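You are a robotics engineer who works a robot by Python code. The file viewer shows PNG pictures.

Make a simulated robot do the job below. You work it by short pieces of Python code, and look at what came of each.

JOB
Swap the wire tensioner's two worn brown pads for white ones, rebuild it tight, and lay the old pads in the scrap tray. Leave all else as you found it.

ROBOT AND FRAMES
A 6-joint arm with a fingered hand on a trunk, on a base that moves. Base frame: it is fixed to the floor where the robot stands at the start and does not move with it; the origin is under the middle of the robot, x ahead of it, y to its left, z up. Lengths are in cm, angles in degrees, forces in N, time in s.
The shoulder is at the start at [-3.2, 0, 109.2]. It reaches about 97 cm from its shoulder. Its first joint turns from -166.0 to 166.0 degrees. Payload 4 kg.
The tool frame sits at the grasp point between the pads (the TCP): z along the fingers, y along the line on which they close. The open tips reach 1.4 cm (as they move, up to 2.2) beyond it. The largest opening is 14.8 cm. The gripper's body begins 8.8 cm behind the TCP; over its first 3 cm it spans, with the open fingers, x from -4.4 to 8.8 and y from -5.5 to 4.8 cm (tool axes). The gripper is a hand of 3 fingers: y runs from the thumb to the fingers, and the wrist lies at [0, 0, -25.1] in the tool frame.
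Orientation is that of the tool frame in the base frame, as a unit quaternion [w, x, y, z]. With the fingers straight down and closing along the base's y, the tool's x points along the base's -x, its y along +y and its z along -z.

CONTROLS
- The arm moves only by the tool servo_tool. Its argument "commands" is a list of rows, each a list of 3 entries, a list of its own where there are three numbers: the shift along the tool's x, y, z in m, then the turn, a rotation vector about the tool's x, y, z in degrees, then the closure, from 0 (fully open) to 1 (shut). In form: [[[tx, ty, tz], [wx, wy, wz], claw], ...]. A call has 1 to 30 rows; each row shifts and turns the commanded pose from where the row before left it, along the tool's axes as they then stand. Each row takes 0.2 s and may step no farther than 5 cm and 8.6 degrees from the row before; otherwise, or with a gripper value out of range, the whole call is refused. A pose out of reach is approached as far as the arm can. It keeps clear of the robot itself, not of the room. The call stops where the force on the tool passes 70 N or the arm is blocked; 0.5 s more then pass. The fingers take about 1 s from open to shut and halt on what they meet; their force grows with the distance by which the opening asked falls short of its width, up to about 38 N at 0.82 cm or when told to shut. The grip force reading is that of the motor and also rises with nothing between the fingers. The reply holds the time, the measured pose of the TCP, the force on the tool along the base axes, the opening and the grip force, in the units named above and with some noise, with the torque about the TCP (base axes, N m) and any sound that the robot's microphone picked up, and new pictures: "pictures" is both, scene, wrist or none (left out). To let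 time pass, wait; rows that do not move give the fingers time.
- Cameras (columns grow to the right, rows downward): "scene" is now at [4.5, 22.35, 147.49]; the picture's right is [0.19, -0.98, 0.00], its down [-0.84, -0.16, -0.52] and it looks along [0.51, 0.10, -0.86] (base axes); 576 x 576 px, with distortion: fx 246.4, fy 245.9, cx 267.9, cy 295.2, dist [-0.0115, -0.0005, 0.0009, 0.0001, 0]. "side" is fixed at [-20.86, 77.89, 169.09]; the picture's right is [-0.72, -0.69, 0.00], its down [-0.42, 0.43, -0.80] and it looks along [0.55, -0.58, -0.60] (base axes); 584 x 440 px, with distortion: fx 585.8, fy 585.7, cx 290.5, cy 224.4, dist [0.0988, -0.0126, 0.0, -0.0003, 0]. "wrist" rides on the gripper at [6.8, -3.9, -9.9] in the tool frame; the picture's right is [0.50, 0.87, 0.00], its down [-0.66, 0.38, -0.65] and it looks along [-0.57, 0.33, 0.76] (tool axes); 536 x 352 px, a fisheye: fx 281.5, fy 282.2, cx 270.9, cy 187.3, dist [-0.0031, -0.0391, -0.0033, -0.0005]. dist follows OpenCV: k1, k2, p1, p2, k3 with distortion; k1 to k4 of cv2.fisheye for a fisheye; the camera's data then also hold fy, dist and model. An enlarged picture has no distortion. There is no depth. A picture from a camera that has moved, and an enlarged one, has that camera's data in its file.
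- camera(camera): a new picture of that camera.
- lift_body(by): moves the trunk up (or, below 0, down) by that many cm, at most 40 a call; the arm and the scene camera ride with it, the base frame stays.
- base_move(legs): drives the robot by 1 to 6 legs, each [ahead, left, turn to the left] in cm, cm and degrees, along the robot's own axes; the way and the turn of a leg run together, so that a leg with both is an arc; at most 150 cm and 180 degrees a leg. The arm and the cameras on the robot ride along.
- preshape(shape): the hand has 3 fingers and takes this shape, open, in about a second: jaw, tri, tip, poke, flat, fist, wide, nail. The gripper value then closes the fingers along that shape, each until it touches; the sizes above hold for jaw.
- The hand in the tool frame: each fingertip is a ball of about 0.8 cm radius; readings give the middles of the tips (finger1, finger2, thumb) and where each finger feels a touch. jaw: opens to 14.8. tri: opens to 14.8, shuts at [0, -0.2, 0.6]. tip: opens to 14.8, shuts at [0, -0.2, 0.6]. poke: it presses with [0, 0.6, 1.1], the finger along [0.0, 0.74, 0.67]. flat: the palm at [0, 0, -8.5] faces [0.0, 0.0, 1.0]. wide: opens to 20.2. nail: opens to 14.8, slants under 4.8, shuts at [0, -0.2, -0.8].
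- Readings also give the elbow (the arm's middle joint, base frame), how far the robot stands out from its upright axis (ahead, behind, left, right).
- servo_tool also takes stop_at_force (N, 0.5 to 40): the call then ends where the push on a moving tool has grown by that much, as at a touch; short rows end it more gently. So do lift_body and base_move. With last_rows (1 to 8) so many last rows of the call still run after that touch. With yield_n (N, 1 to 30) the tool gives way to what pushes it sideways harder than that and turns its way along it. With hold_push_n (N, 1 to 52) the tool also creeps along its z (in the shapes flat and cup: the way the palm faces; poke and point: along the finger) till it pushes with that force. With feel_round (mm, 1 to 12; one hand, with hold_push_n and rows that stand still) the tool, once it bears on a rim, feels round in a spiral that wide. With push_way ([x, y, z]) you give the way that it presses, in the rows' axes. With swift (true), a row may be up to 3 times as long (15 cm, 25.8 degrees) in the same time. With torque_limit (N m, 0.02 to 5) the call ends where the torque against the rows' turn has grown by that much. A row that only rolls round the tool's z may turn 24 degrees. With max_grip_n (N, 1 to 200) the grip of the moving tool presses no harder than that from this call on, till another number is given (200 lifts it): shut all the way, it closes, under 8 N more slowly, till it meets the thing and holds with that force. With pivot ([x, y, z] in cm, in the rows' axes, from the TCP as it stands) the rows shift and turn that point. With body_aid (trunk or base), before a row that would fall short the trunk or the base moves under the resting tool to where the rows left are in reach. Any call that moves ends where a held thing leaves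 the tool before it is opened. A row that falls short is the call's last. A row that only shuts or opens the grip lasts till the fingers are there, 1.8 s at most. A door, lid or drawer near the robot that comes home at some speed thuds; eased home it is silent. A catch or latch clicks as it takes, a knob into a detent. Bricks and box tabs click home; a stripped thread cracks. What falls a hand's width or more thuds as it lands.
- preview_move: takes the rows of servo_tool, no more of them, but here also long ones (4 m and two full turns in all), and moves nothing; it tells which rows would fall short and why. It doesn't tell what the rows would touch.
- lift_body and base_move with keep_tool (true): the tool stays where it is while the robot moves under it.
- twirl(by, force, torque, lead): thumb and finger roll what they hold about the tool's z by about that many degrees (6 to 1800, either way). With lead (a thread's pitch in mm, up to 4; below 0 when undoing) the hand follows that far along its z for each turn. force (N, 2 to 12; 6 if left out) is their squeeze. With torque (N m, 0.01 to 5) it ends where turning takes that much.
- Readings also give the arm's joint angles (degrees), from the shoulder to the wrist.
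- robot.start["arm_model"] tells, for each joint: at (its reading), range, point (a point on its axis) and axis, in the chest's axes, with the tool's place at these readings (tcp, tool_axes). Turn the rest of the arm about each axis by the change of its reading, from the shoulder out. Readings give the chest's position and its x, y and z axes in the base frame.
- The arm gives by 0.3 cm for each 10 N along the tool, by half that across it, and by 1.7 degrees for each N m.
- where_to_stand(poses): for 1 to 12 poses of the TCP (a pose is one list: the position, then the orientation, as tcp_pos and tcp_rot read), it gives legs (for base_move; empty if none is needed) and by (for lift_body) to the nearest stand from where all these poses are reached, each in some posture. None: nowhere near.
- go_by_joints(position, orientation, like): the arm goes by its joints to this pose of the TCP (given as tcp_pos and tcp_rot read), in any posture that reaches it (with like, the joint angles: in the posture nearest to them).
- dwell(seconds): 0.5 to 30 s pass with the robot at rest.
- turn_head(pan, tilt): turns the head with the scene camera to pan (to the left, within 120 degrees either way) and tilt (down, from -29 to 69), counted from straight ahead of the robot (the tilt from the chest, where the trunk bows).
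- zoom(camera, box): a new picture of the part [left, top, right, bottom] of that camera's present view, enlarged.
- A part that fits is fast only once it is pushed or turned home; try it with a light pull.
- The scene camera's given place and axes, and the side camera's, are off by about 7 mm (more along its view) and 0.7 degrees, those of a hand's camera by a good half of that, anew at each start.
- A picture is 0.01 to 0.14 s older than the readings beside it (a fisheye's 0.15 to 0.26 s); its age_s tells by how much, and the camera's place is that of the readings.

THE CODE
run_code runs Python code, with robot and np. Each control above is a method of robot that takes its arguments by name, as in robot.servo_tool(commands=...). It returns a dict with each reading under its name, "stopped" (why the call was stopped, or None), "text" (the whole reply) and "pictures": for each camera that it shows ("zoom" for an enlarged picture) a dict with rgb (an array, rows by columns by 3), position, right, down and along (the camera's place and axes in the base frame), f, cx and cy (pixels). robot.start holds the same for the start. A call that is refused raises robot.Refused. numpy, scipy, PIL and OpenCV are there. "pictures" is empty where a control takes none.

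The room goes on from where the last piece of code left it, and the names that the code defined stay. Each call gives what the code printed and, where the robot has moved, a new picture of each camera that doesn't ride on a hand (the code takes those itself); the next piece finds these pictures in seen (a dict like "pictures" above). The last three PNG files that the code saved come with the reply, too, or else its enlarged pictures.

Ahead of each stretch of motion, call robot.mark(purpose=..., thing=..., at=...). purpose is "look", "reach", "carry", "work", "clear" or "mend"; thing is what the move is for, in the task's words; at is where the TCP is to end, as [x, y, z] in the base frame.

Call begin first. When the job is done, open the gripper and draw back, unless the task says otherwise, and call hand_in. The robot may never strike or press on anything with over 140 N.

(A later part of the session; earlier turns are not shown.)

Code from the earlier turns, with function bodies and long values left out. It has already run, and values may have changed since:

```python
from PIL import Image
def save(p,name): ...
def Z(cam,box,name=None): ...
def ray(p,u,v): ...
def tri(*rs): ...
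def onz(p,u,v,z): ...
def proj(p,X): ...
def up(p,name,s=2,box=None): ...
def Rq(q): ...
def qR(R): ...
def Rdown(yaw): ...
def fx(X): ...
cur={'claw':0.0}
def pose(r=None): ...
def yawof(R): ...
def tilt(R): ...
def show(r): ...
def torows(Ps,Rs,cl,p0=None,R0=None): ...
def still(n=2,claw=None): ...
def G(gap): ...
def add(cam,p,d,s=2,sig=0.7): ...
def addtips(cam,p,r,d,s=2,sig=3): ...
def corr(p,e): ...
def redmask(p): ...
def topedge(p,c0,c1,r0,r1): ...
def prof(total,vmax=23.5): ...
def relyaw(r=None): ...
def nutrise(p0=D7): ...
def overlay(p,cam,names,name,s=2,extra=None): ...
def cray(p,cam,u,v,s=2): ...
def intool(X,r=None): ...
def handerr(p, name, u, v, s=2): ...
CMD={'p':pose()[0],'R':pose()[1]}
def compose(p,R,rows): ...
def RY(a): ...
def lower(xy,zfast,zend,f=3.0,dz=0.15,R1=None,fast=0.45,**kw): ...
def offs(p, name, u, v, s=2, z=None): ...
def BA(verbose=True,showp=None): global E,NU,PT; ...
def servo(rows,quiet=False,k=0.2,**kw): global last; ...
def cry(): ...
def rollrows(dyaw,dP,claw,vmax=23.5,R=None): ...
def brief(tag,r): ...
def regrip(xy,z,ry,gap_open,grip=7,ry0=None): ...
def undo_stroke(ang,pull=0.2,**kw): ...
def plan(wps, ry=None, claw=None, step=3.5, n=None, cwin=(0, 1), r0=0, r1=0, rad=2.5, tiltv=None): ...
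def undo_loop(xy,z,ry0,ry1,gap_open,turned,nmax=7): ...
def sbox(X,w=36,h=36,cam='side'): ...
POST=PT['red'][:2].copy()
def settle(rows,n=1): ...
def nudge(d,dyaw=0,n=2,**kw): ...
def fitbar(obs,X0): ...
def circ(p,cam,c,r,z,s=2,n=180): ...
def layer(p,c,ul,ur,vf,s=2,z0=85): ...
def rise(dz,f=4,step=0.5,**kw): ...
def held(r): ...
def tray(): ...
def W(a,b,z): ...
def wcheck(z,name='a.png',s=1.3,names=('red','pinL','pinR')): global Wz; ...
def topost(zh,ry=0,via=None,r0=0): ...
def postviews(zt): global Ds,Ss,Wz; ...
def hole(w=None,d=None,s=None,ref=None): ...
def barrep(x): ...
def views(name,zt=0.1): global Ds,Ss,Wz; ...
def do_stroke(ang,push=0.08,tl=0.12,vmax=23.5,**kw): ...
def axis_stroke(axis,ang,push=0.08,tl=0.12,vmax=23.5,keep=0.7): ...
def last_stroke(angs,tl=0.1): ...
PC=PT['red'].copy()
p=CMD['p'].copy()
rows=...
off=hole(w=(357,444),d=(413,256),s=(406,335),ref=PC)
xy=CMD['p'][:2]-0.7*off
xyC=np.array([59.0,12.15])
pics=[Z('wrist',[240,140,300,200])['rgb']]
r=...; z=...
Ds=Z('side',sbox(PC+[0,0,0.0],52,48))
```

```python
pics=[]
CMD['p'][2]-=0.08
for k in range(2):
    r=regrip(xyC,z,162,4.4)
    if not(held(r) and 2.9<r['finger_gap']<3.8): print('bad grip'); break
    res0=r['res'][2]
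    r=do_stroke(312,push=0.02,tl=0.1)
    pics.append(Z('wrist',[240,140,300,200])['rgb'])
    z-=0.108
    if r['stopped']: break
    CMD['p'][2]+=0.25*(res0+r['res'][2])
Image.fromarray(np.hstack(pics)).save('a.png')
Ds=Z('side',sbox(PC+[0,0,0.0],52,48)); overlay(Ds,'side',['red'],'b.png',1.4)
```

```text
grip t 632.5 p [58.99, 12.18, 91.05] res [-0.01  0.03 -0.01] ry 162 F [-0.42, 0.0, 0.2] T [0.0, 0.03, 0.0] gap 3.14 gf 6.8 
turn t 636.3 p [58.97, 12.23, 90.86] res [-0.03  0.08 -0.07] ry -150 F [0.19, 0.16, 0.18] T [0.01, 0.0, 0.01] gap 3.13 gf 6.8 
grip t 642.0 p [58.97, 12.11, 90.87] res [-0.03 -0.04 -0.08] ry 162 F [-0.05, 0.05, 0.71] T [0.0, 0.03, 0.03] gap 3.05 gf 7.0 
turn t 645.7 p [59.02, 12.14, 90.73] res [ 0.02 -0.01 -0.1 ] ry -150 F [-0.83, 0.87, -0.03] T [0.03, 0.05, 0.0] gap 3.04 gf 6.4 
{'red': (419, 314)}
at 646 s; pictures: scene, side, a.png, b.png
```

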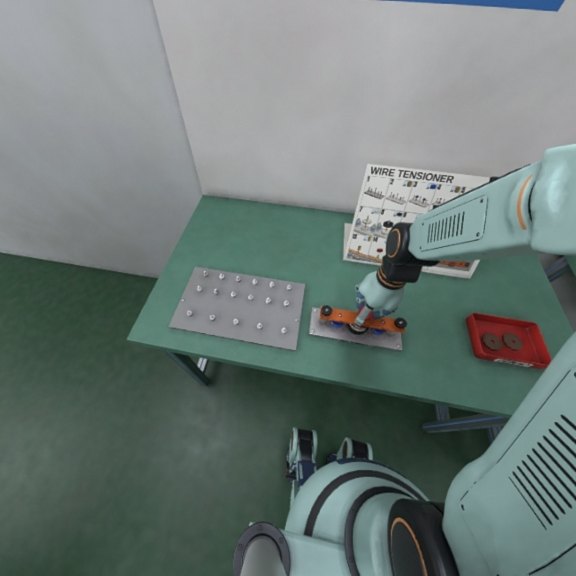

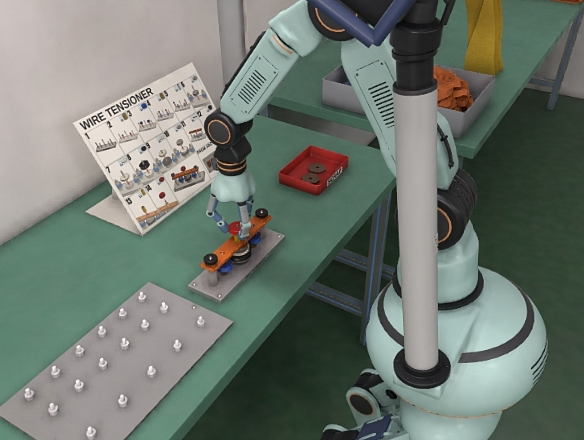

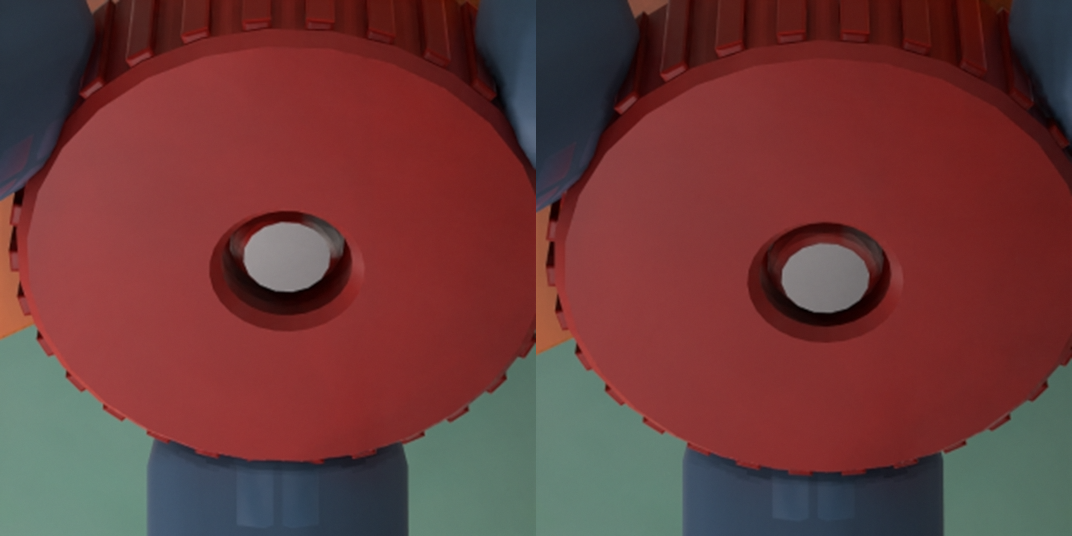

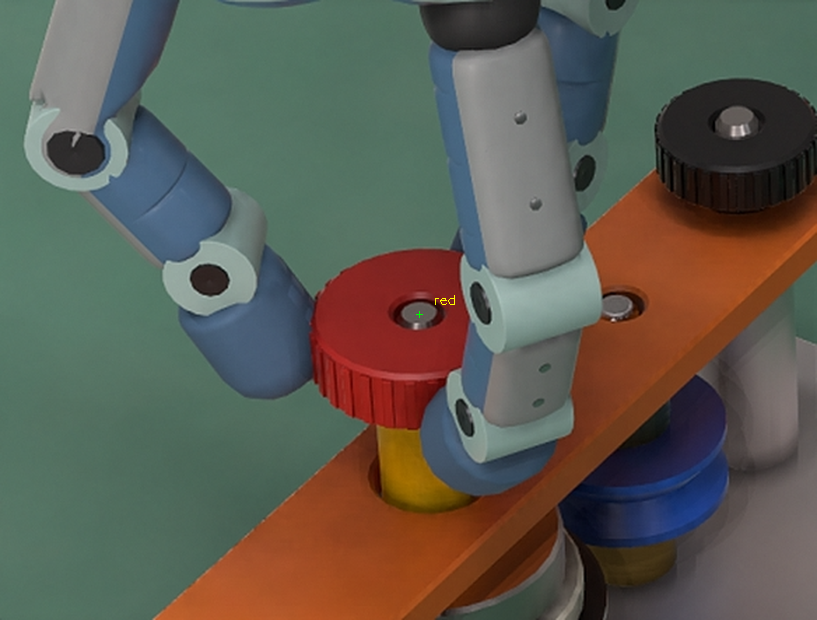

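```python
r=regrip(xyC,90.84,162,4.4)
if held(r):
    r=last_stroke([7,14]+[18]*8+[14,12]+[9]*13,0.11)
w0=Z('wrist',[240,140,300,200])['rgb']; Image.fromarray(w0).save('a.png')
print(r['fingertips'],r.get('touch'),r['joint angles'])
Ds=Z('side',sbox(PC+[0,0,-2.5],64,58)); overlay(Ds,'side',['red'],'b.png',1.5)
```

```text
grip t 651.3 p [59.03, 12.1, 90.73] res [ 0.03 -0.05 -0.11] ry 162 F [-0.42, -0.28, -0.15] T [-0.04, 0.0, 0.0] gap 3.22 gf 5.0 
turn t 656.2 p [59.06, 12.14, 90.5] res [ 0.06 -0.01 -0.25] ry -85 F [-0.3, -0.7, 0.0] T [0.01, 0.02, 0.11] gap 3.33 gf 7.1 stopped in row 19: the torque grew by the amount asked; the 
[[1.99, 1.12, 0.51], [-2.06, 1.24, 0.43], [-0.04, -2.46, 0.66]] [[1.41, 0.83, 0.49], [-1.65, 0.87, 0.49], [-0.07, -1.74, 0.6]] [-5.4, 15.3, 0.0, 120.6, -1.6, 35.0, 91.7]
{'red': (435, 233)}
at 656 s; pictures: scene, side, a.png, b.png
```

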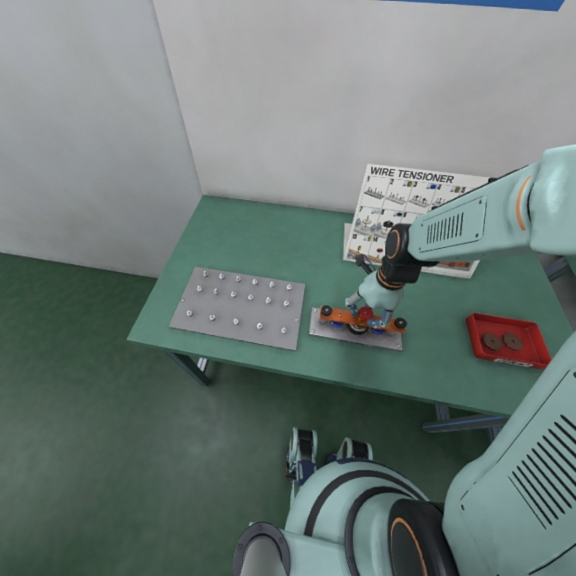

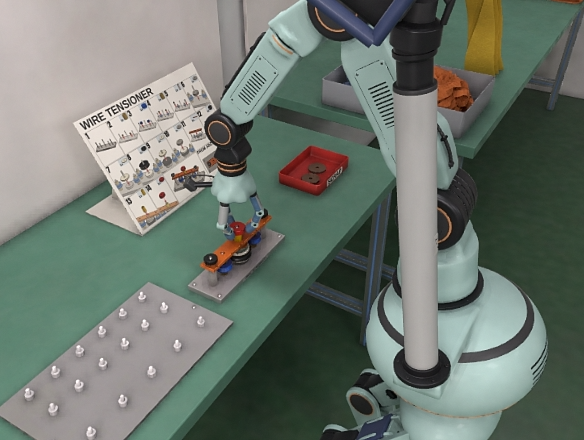

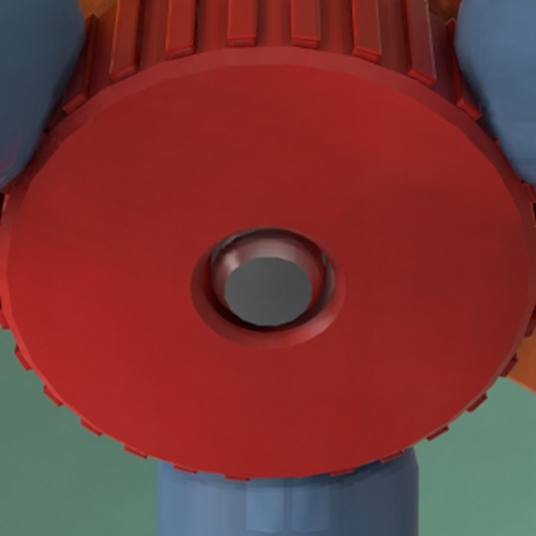

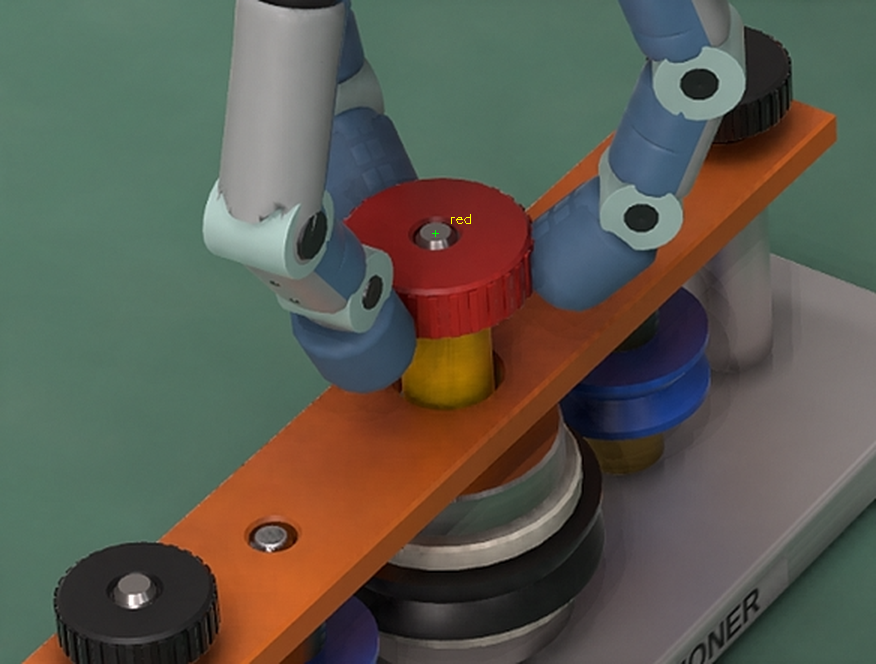

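```python
r=servo([[[0,0,0],[0,0,2.0],1.0]]*10+still(1),quiet=True,torque_limit=0.08); brief('snug',r); print(r['fingertips'],r.get('touch'))
w1=Z('wrist',[240,140,300,200])['rgb']; Image.fromarray(np.hstack([w0,w1])).save('a.png')
print(r['text'])
```

```text
snug t 660.7 p [59.01, 12.11, 90.5] res [ 0.01 -0.04 -0.25] ry -102 F [-0.8, 0.4, 1.1] T [-0.04, 0.01, 0.17] gap 3.37 gf 7.7 stopped in row 10: the torque grew by the amount asked; the 
[[1.92, 1.18, 0.5], [-2.1, 1.35, 0.41], [-0.01, -2.41, 0.53]] [[1.41, 0.88, 0.54], [-1.64, 0.89, 0.47], [-0.07, -1.82, 0.53]]
time: 660.7
tcp_pos: [59.01, 12.11, 90.5]
tcp_rot: [0.0, 1.0, 0.002, 0.001]
contact_force: [-0.8, 0.4, 1.1]
torque: [-0.04, 0.01, 0.17]
finger_gap: 3.37
grasp_force: 7.7
shape: jaw
fingertips: [[1.92, 1.18, 0.5], [-2.1, 1.35, 0.41], [-0.01, -2.41, 0.53]]
touch: [[1.41, 0.88, 0.54], [-1.64, 0.89, 0.47], [-0.07, -1.82, 0.53]]
joint angles: [-5.4, 15.3, 0.0, 120.8, -1.5, 34.8, 109.1]
elbow: [37.16, 4.59, 141.74]
joints allow a turn about the tool's z of: [60.0, -280.0]
trunk travel left (down, up): [-24.4, 7.2]
robot x, y, heading: [22.6, 0.02, 12.8]
stands out: [48.7, 29.5, 34.1, 26.0]
chest position: [16.37, -1.36, 109.58]
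chest axes: [[0.9633, 0.2173, -0.1578], [-0.22, 0.9755, 0.0], [0.1539, 0.0347, 0.9875]]
head pan, tilt: [10.7, 58.8]
stopped in row 10: the torque grew by the amount asked; the commanded pose is now the measured one
at 661 s; pictures: scene, side, a.png
```

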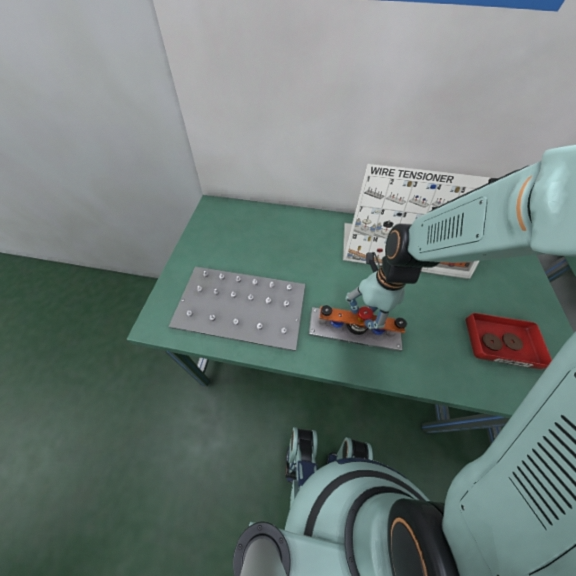

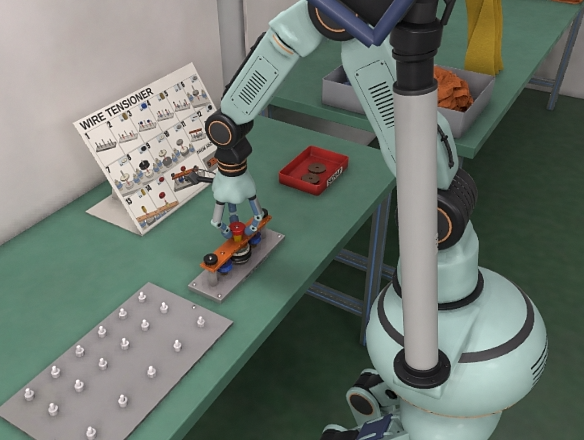

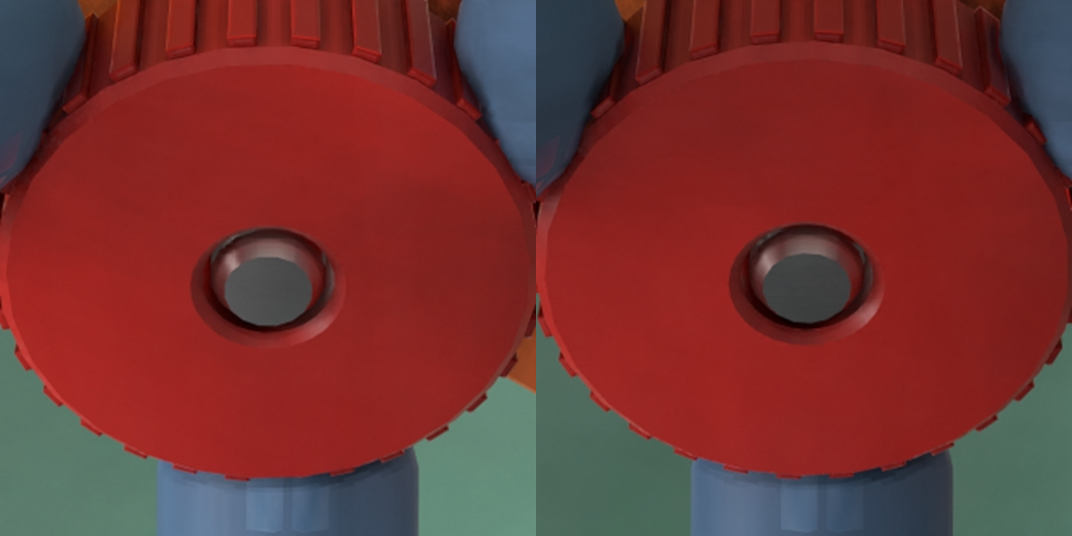

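```python
d0=Z('side',sbox(PC+[0,0,-0.5],22,20))['rgb']
end=np.array([52.0,6.0,106.0])
robot.mark(purpose='clear',thing='red nut',at=[float(a) for a in end])
r=servo(still(2,G(4.8)),quiet=True); print('touch' in r, r['finger_gap'], r['contact_force'])
cur['fixed']=False
p=CMD['p'].copy()
rows=plan([[p[0],p[1],97.0],end],claw=0.0,cwin=(0.3,0.95),step=3.0,rad=3.0)
print(len(rows), robot.preview_move(commands=rows)['text'][:300])
r=servo(settle(rows,1),k=0.4)
d1=Z('side',sbox(PC+[0,0,-0.5],22,20))['rgb']; Image.fromarray(np.hstack([d0,d1])).save('c.png')
Db=Z('side',[185,195,290,300]); overlay(Db,'side',['red','nutL','nutR','scrBL','scrFL','scrFR','barBL','barFL','barFR'],'a.png',1.7)
Sb=Z('scene',[305,270,415,380]); overlay(Sb,'scene',['red','nutL','nutR','scrBL','scrFL','scrFR'],'b.png',1.6)
```

```text
False 4.85 [0.2, -0.2, -0.1]
10 every row is in reach
fingertips at the last pose, as now bent (base frame): [[54.8, 4.4, 105.2], [49.3, 4.4, 105.2], [52.0, 9.2, 105.2]]
t 664.4 p [51.94, 5.99, 105.91] ry -102.7 tilt [0.11 0.  ] res [-0.06 -0.01 -0.09] F [-0.2  0.2  0.3] T [0.0, 0.03, 0.01] gap 14.6 gf 0.1 j7 101.4
{'red': (490, 225), 'nutL': (301, 447), 'nutR': (667, 116), 'scrBL': (187, 634), 'scrFL': (366, 715), 'scrFR': (795, 288), 'barBL': (228, 497), 'barFL': (324, 539), 'barFR': (740, 151)}
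{'red': (510, 356), 'nutL': (183, 331), 'nutR': (807, 436), 'scrBL': (86, 336), 'scrFL': (67, 506), 'scrFR': (786, 633)}
at 664 s; pictures: scene, side, c.png, a.png, b.png
```

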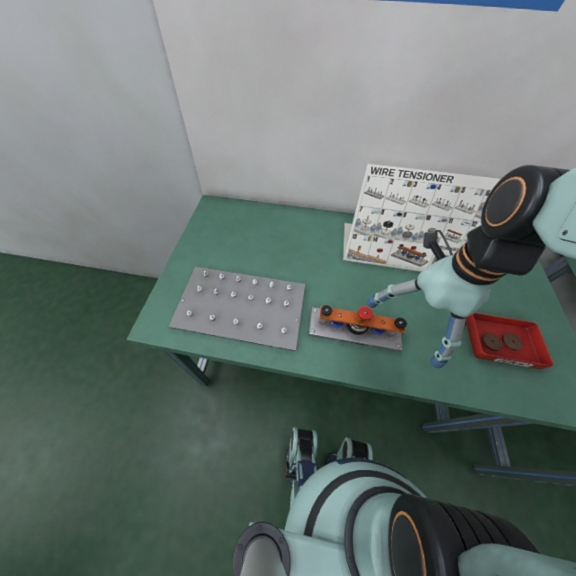

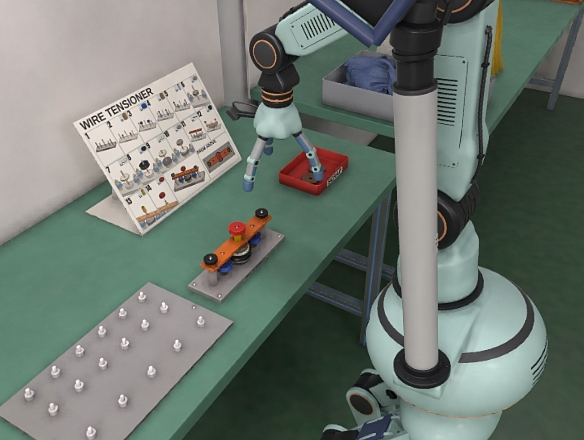

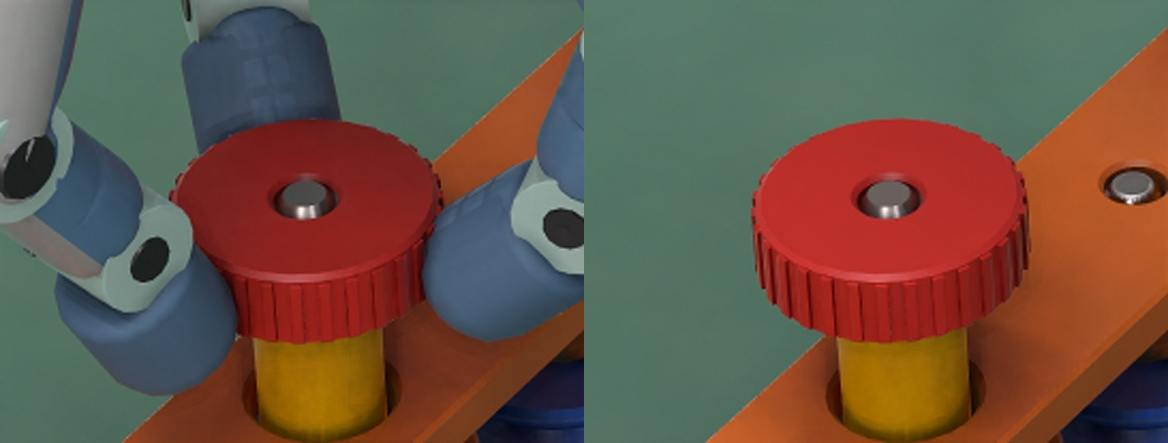

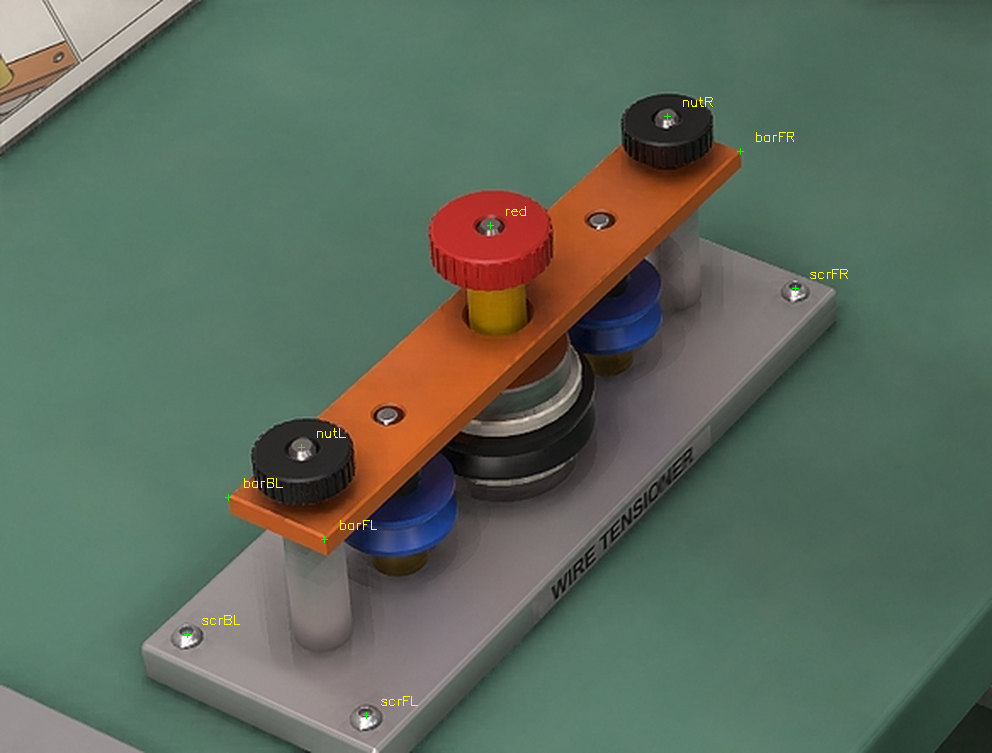

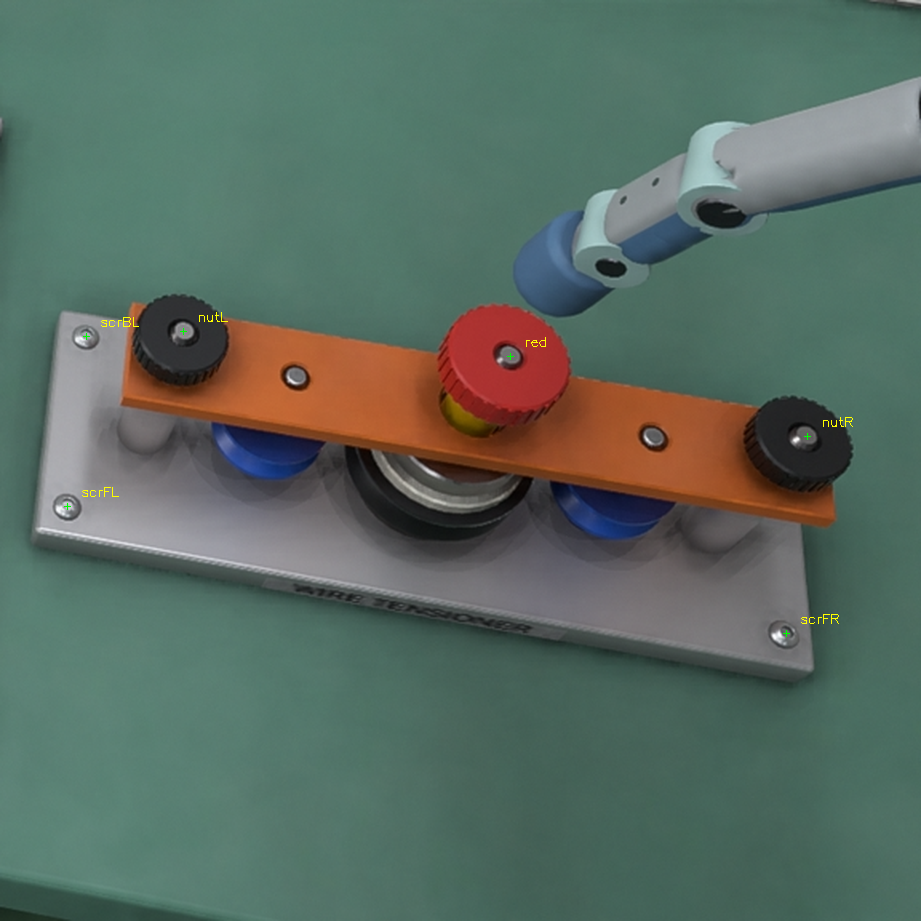

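```python
s0=robot.start['pictures']['side']['rgb']; s1=robot.camera(camera='side')['pictures']['side']['rgb']
Image.fromarray(np.hstack([s0,s1])).resize((1752,660),Image.LANCZOS).save('a.png')
t=Z('scene',[455,295,565,385])['rgb']; k=Z('side',[222,232,262,272])['rgb']
h=max(t.shape[0],k.shape[0]); pad=lambda a:np.pad(a,((0,h-a.shape[0]),(0,0),(0,0)))
Image.fromarray(np.hstack([pad(t),pad(k)])).save('b.png')
c=Z('scene',[340,155,500,280]); up(c,'c.png',2)
```

```text
at 664 s; pictures: a.png, b.png, c.png
```

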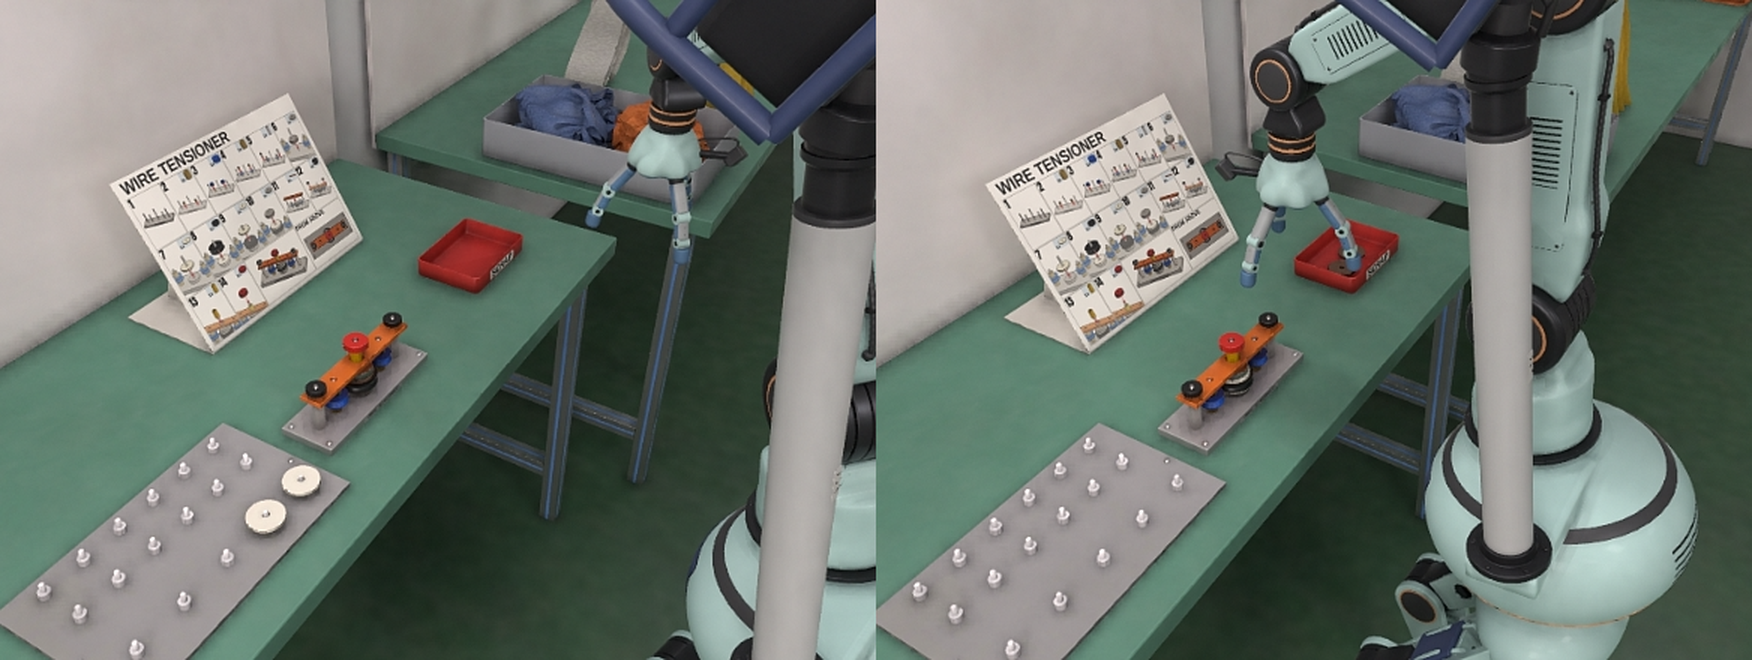

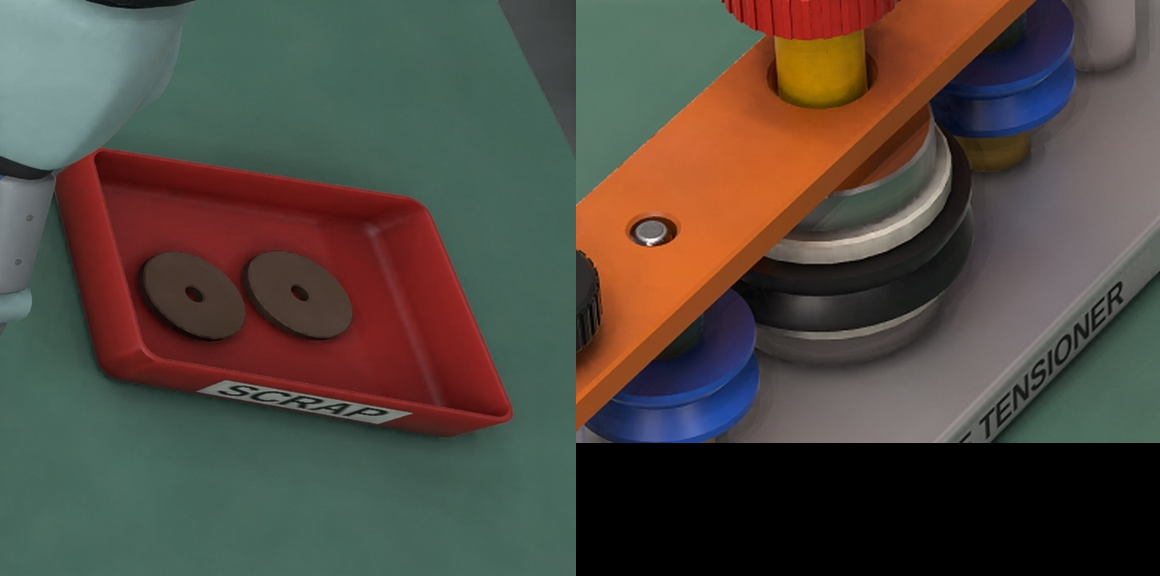

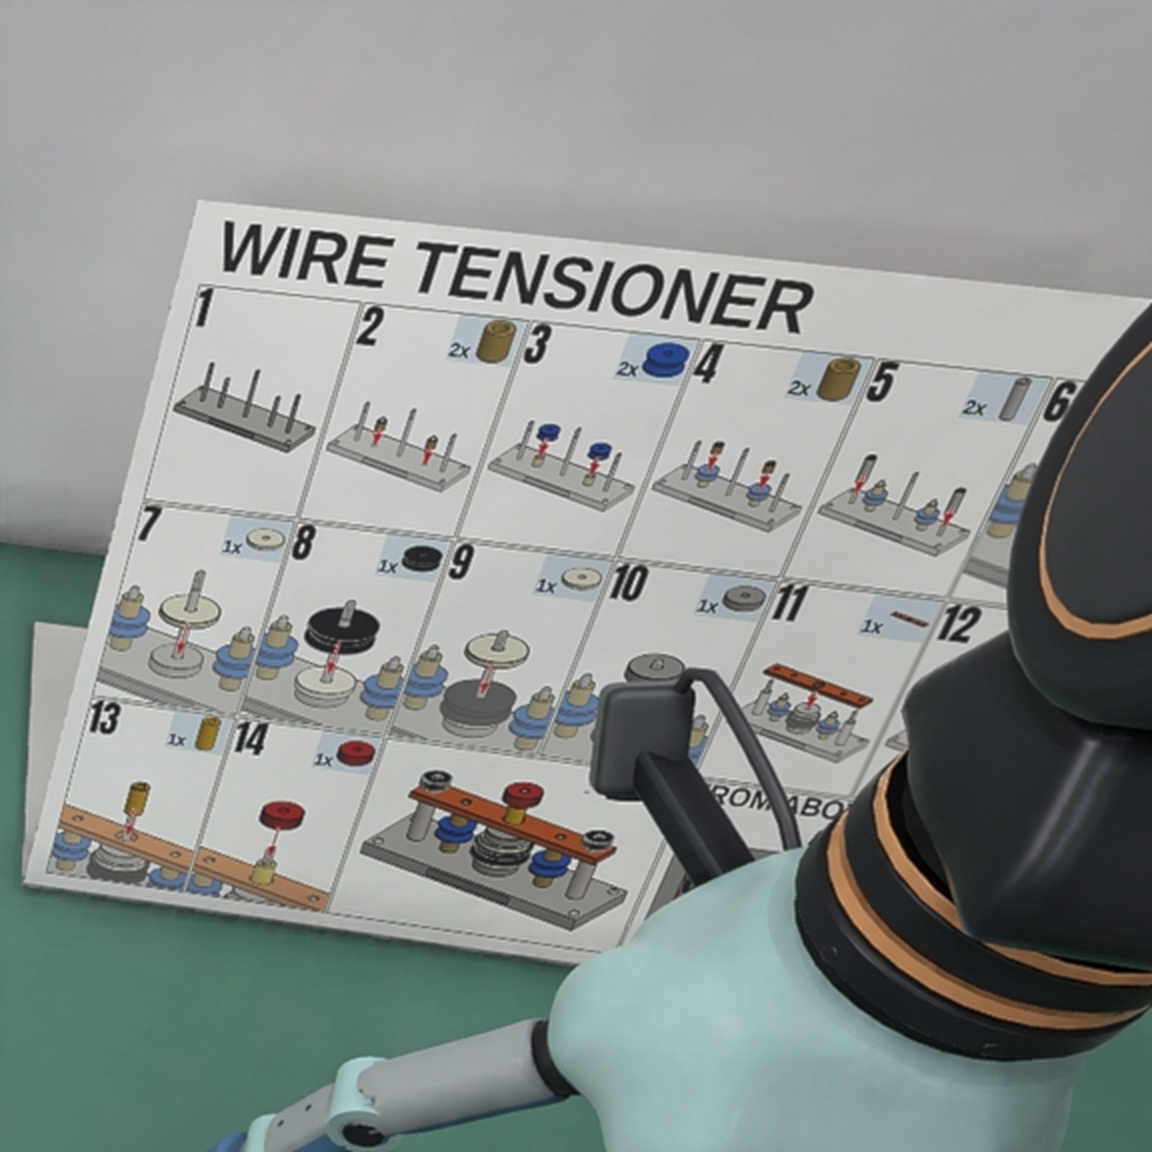

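Request:
hand_in()

```text
Handed in.
```

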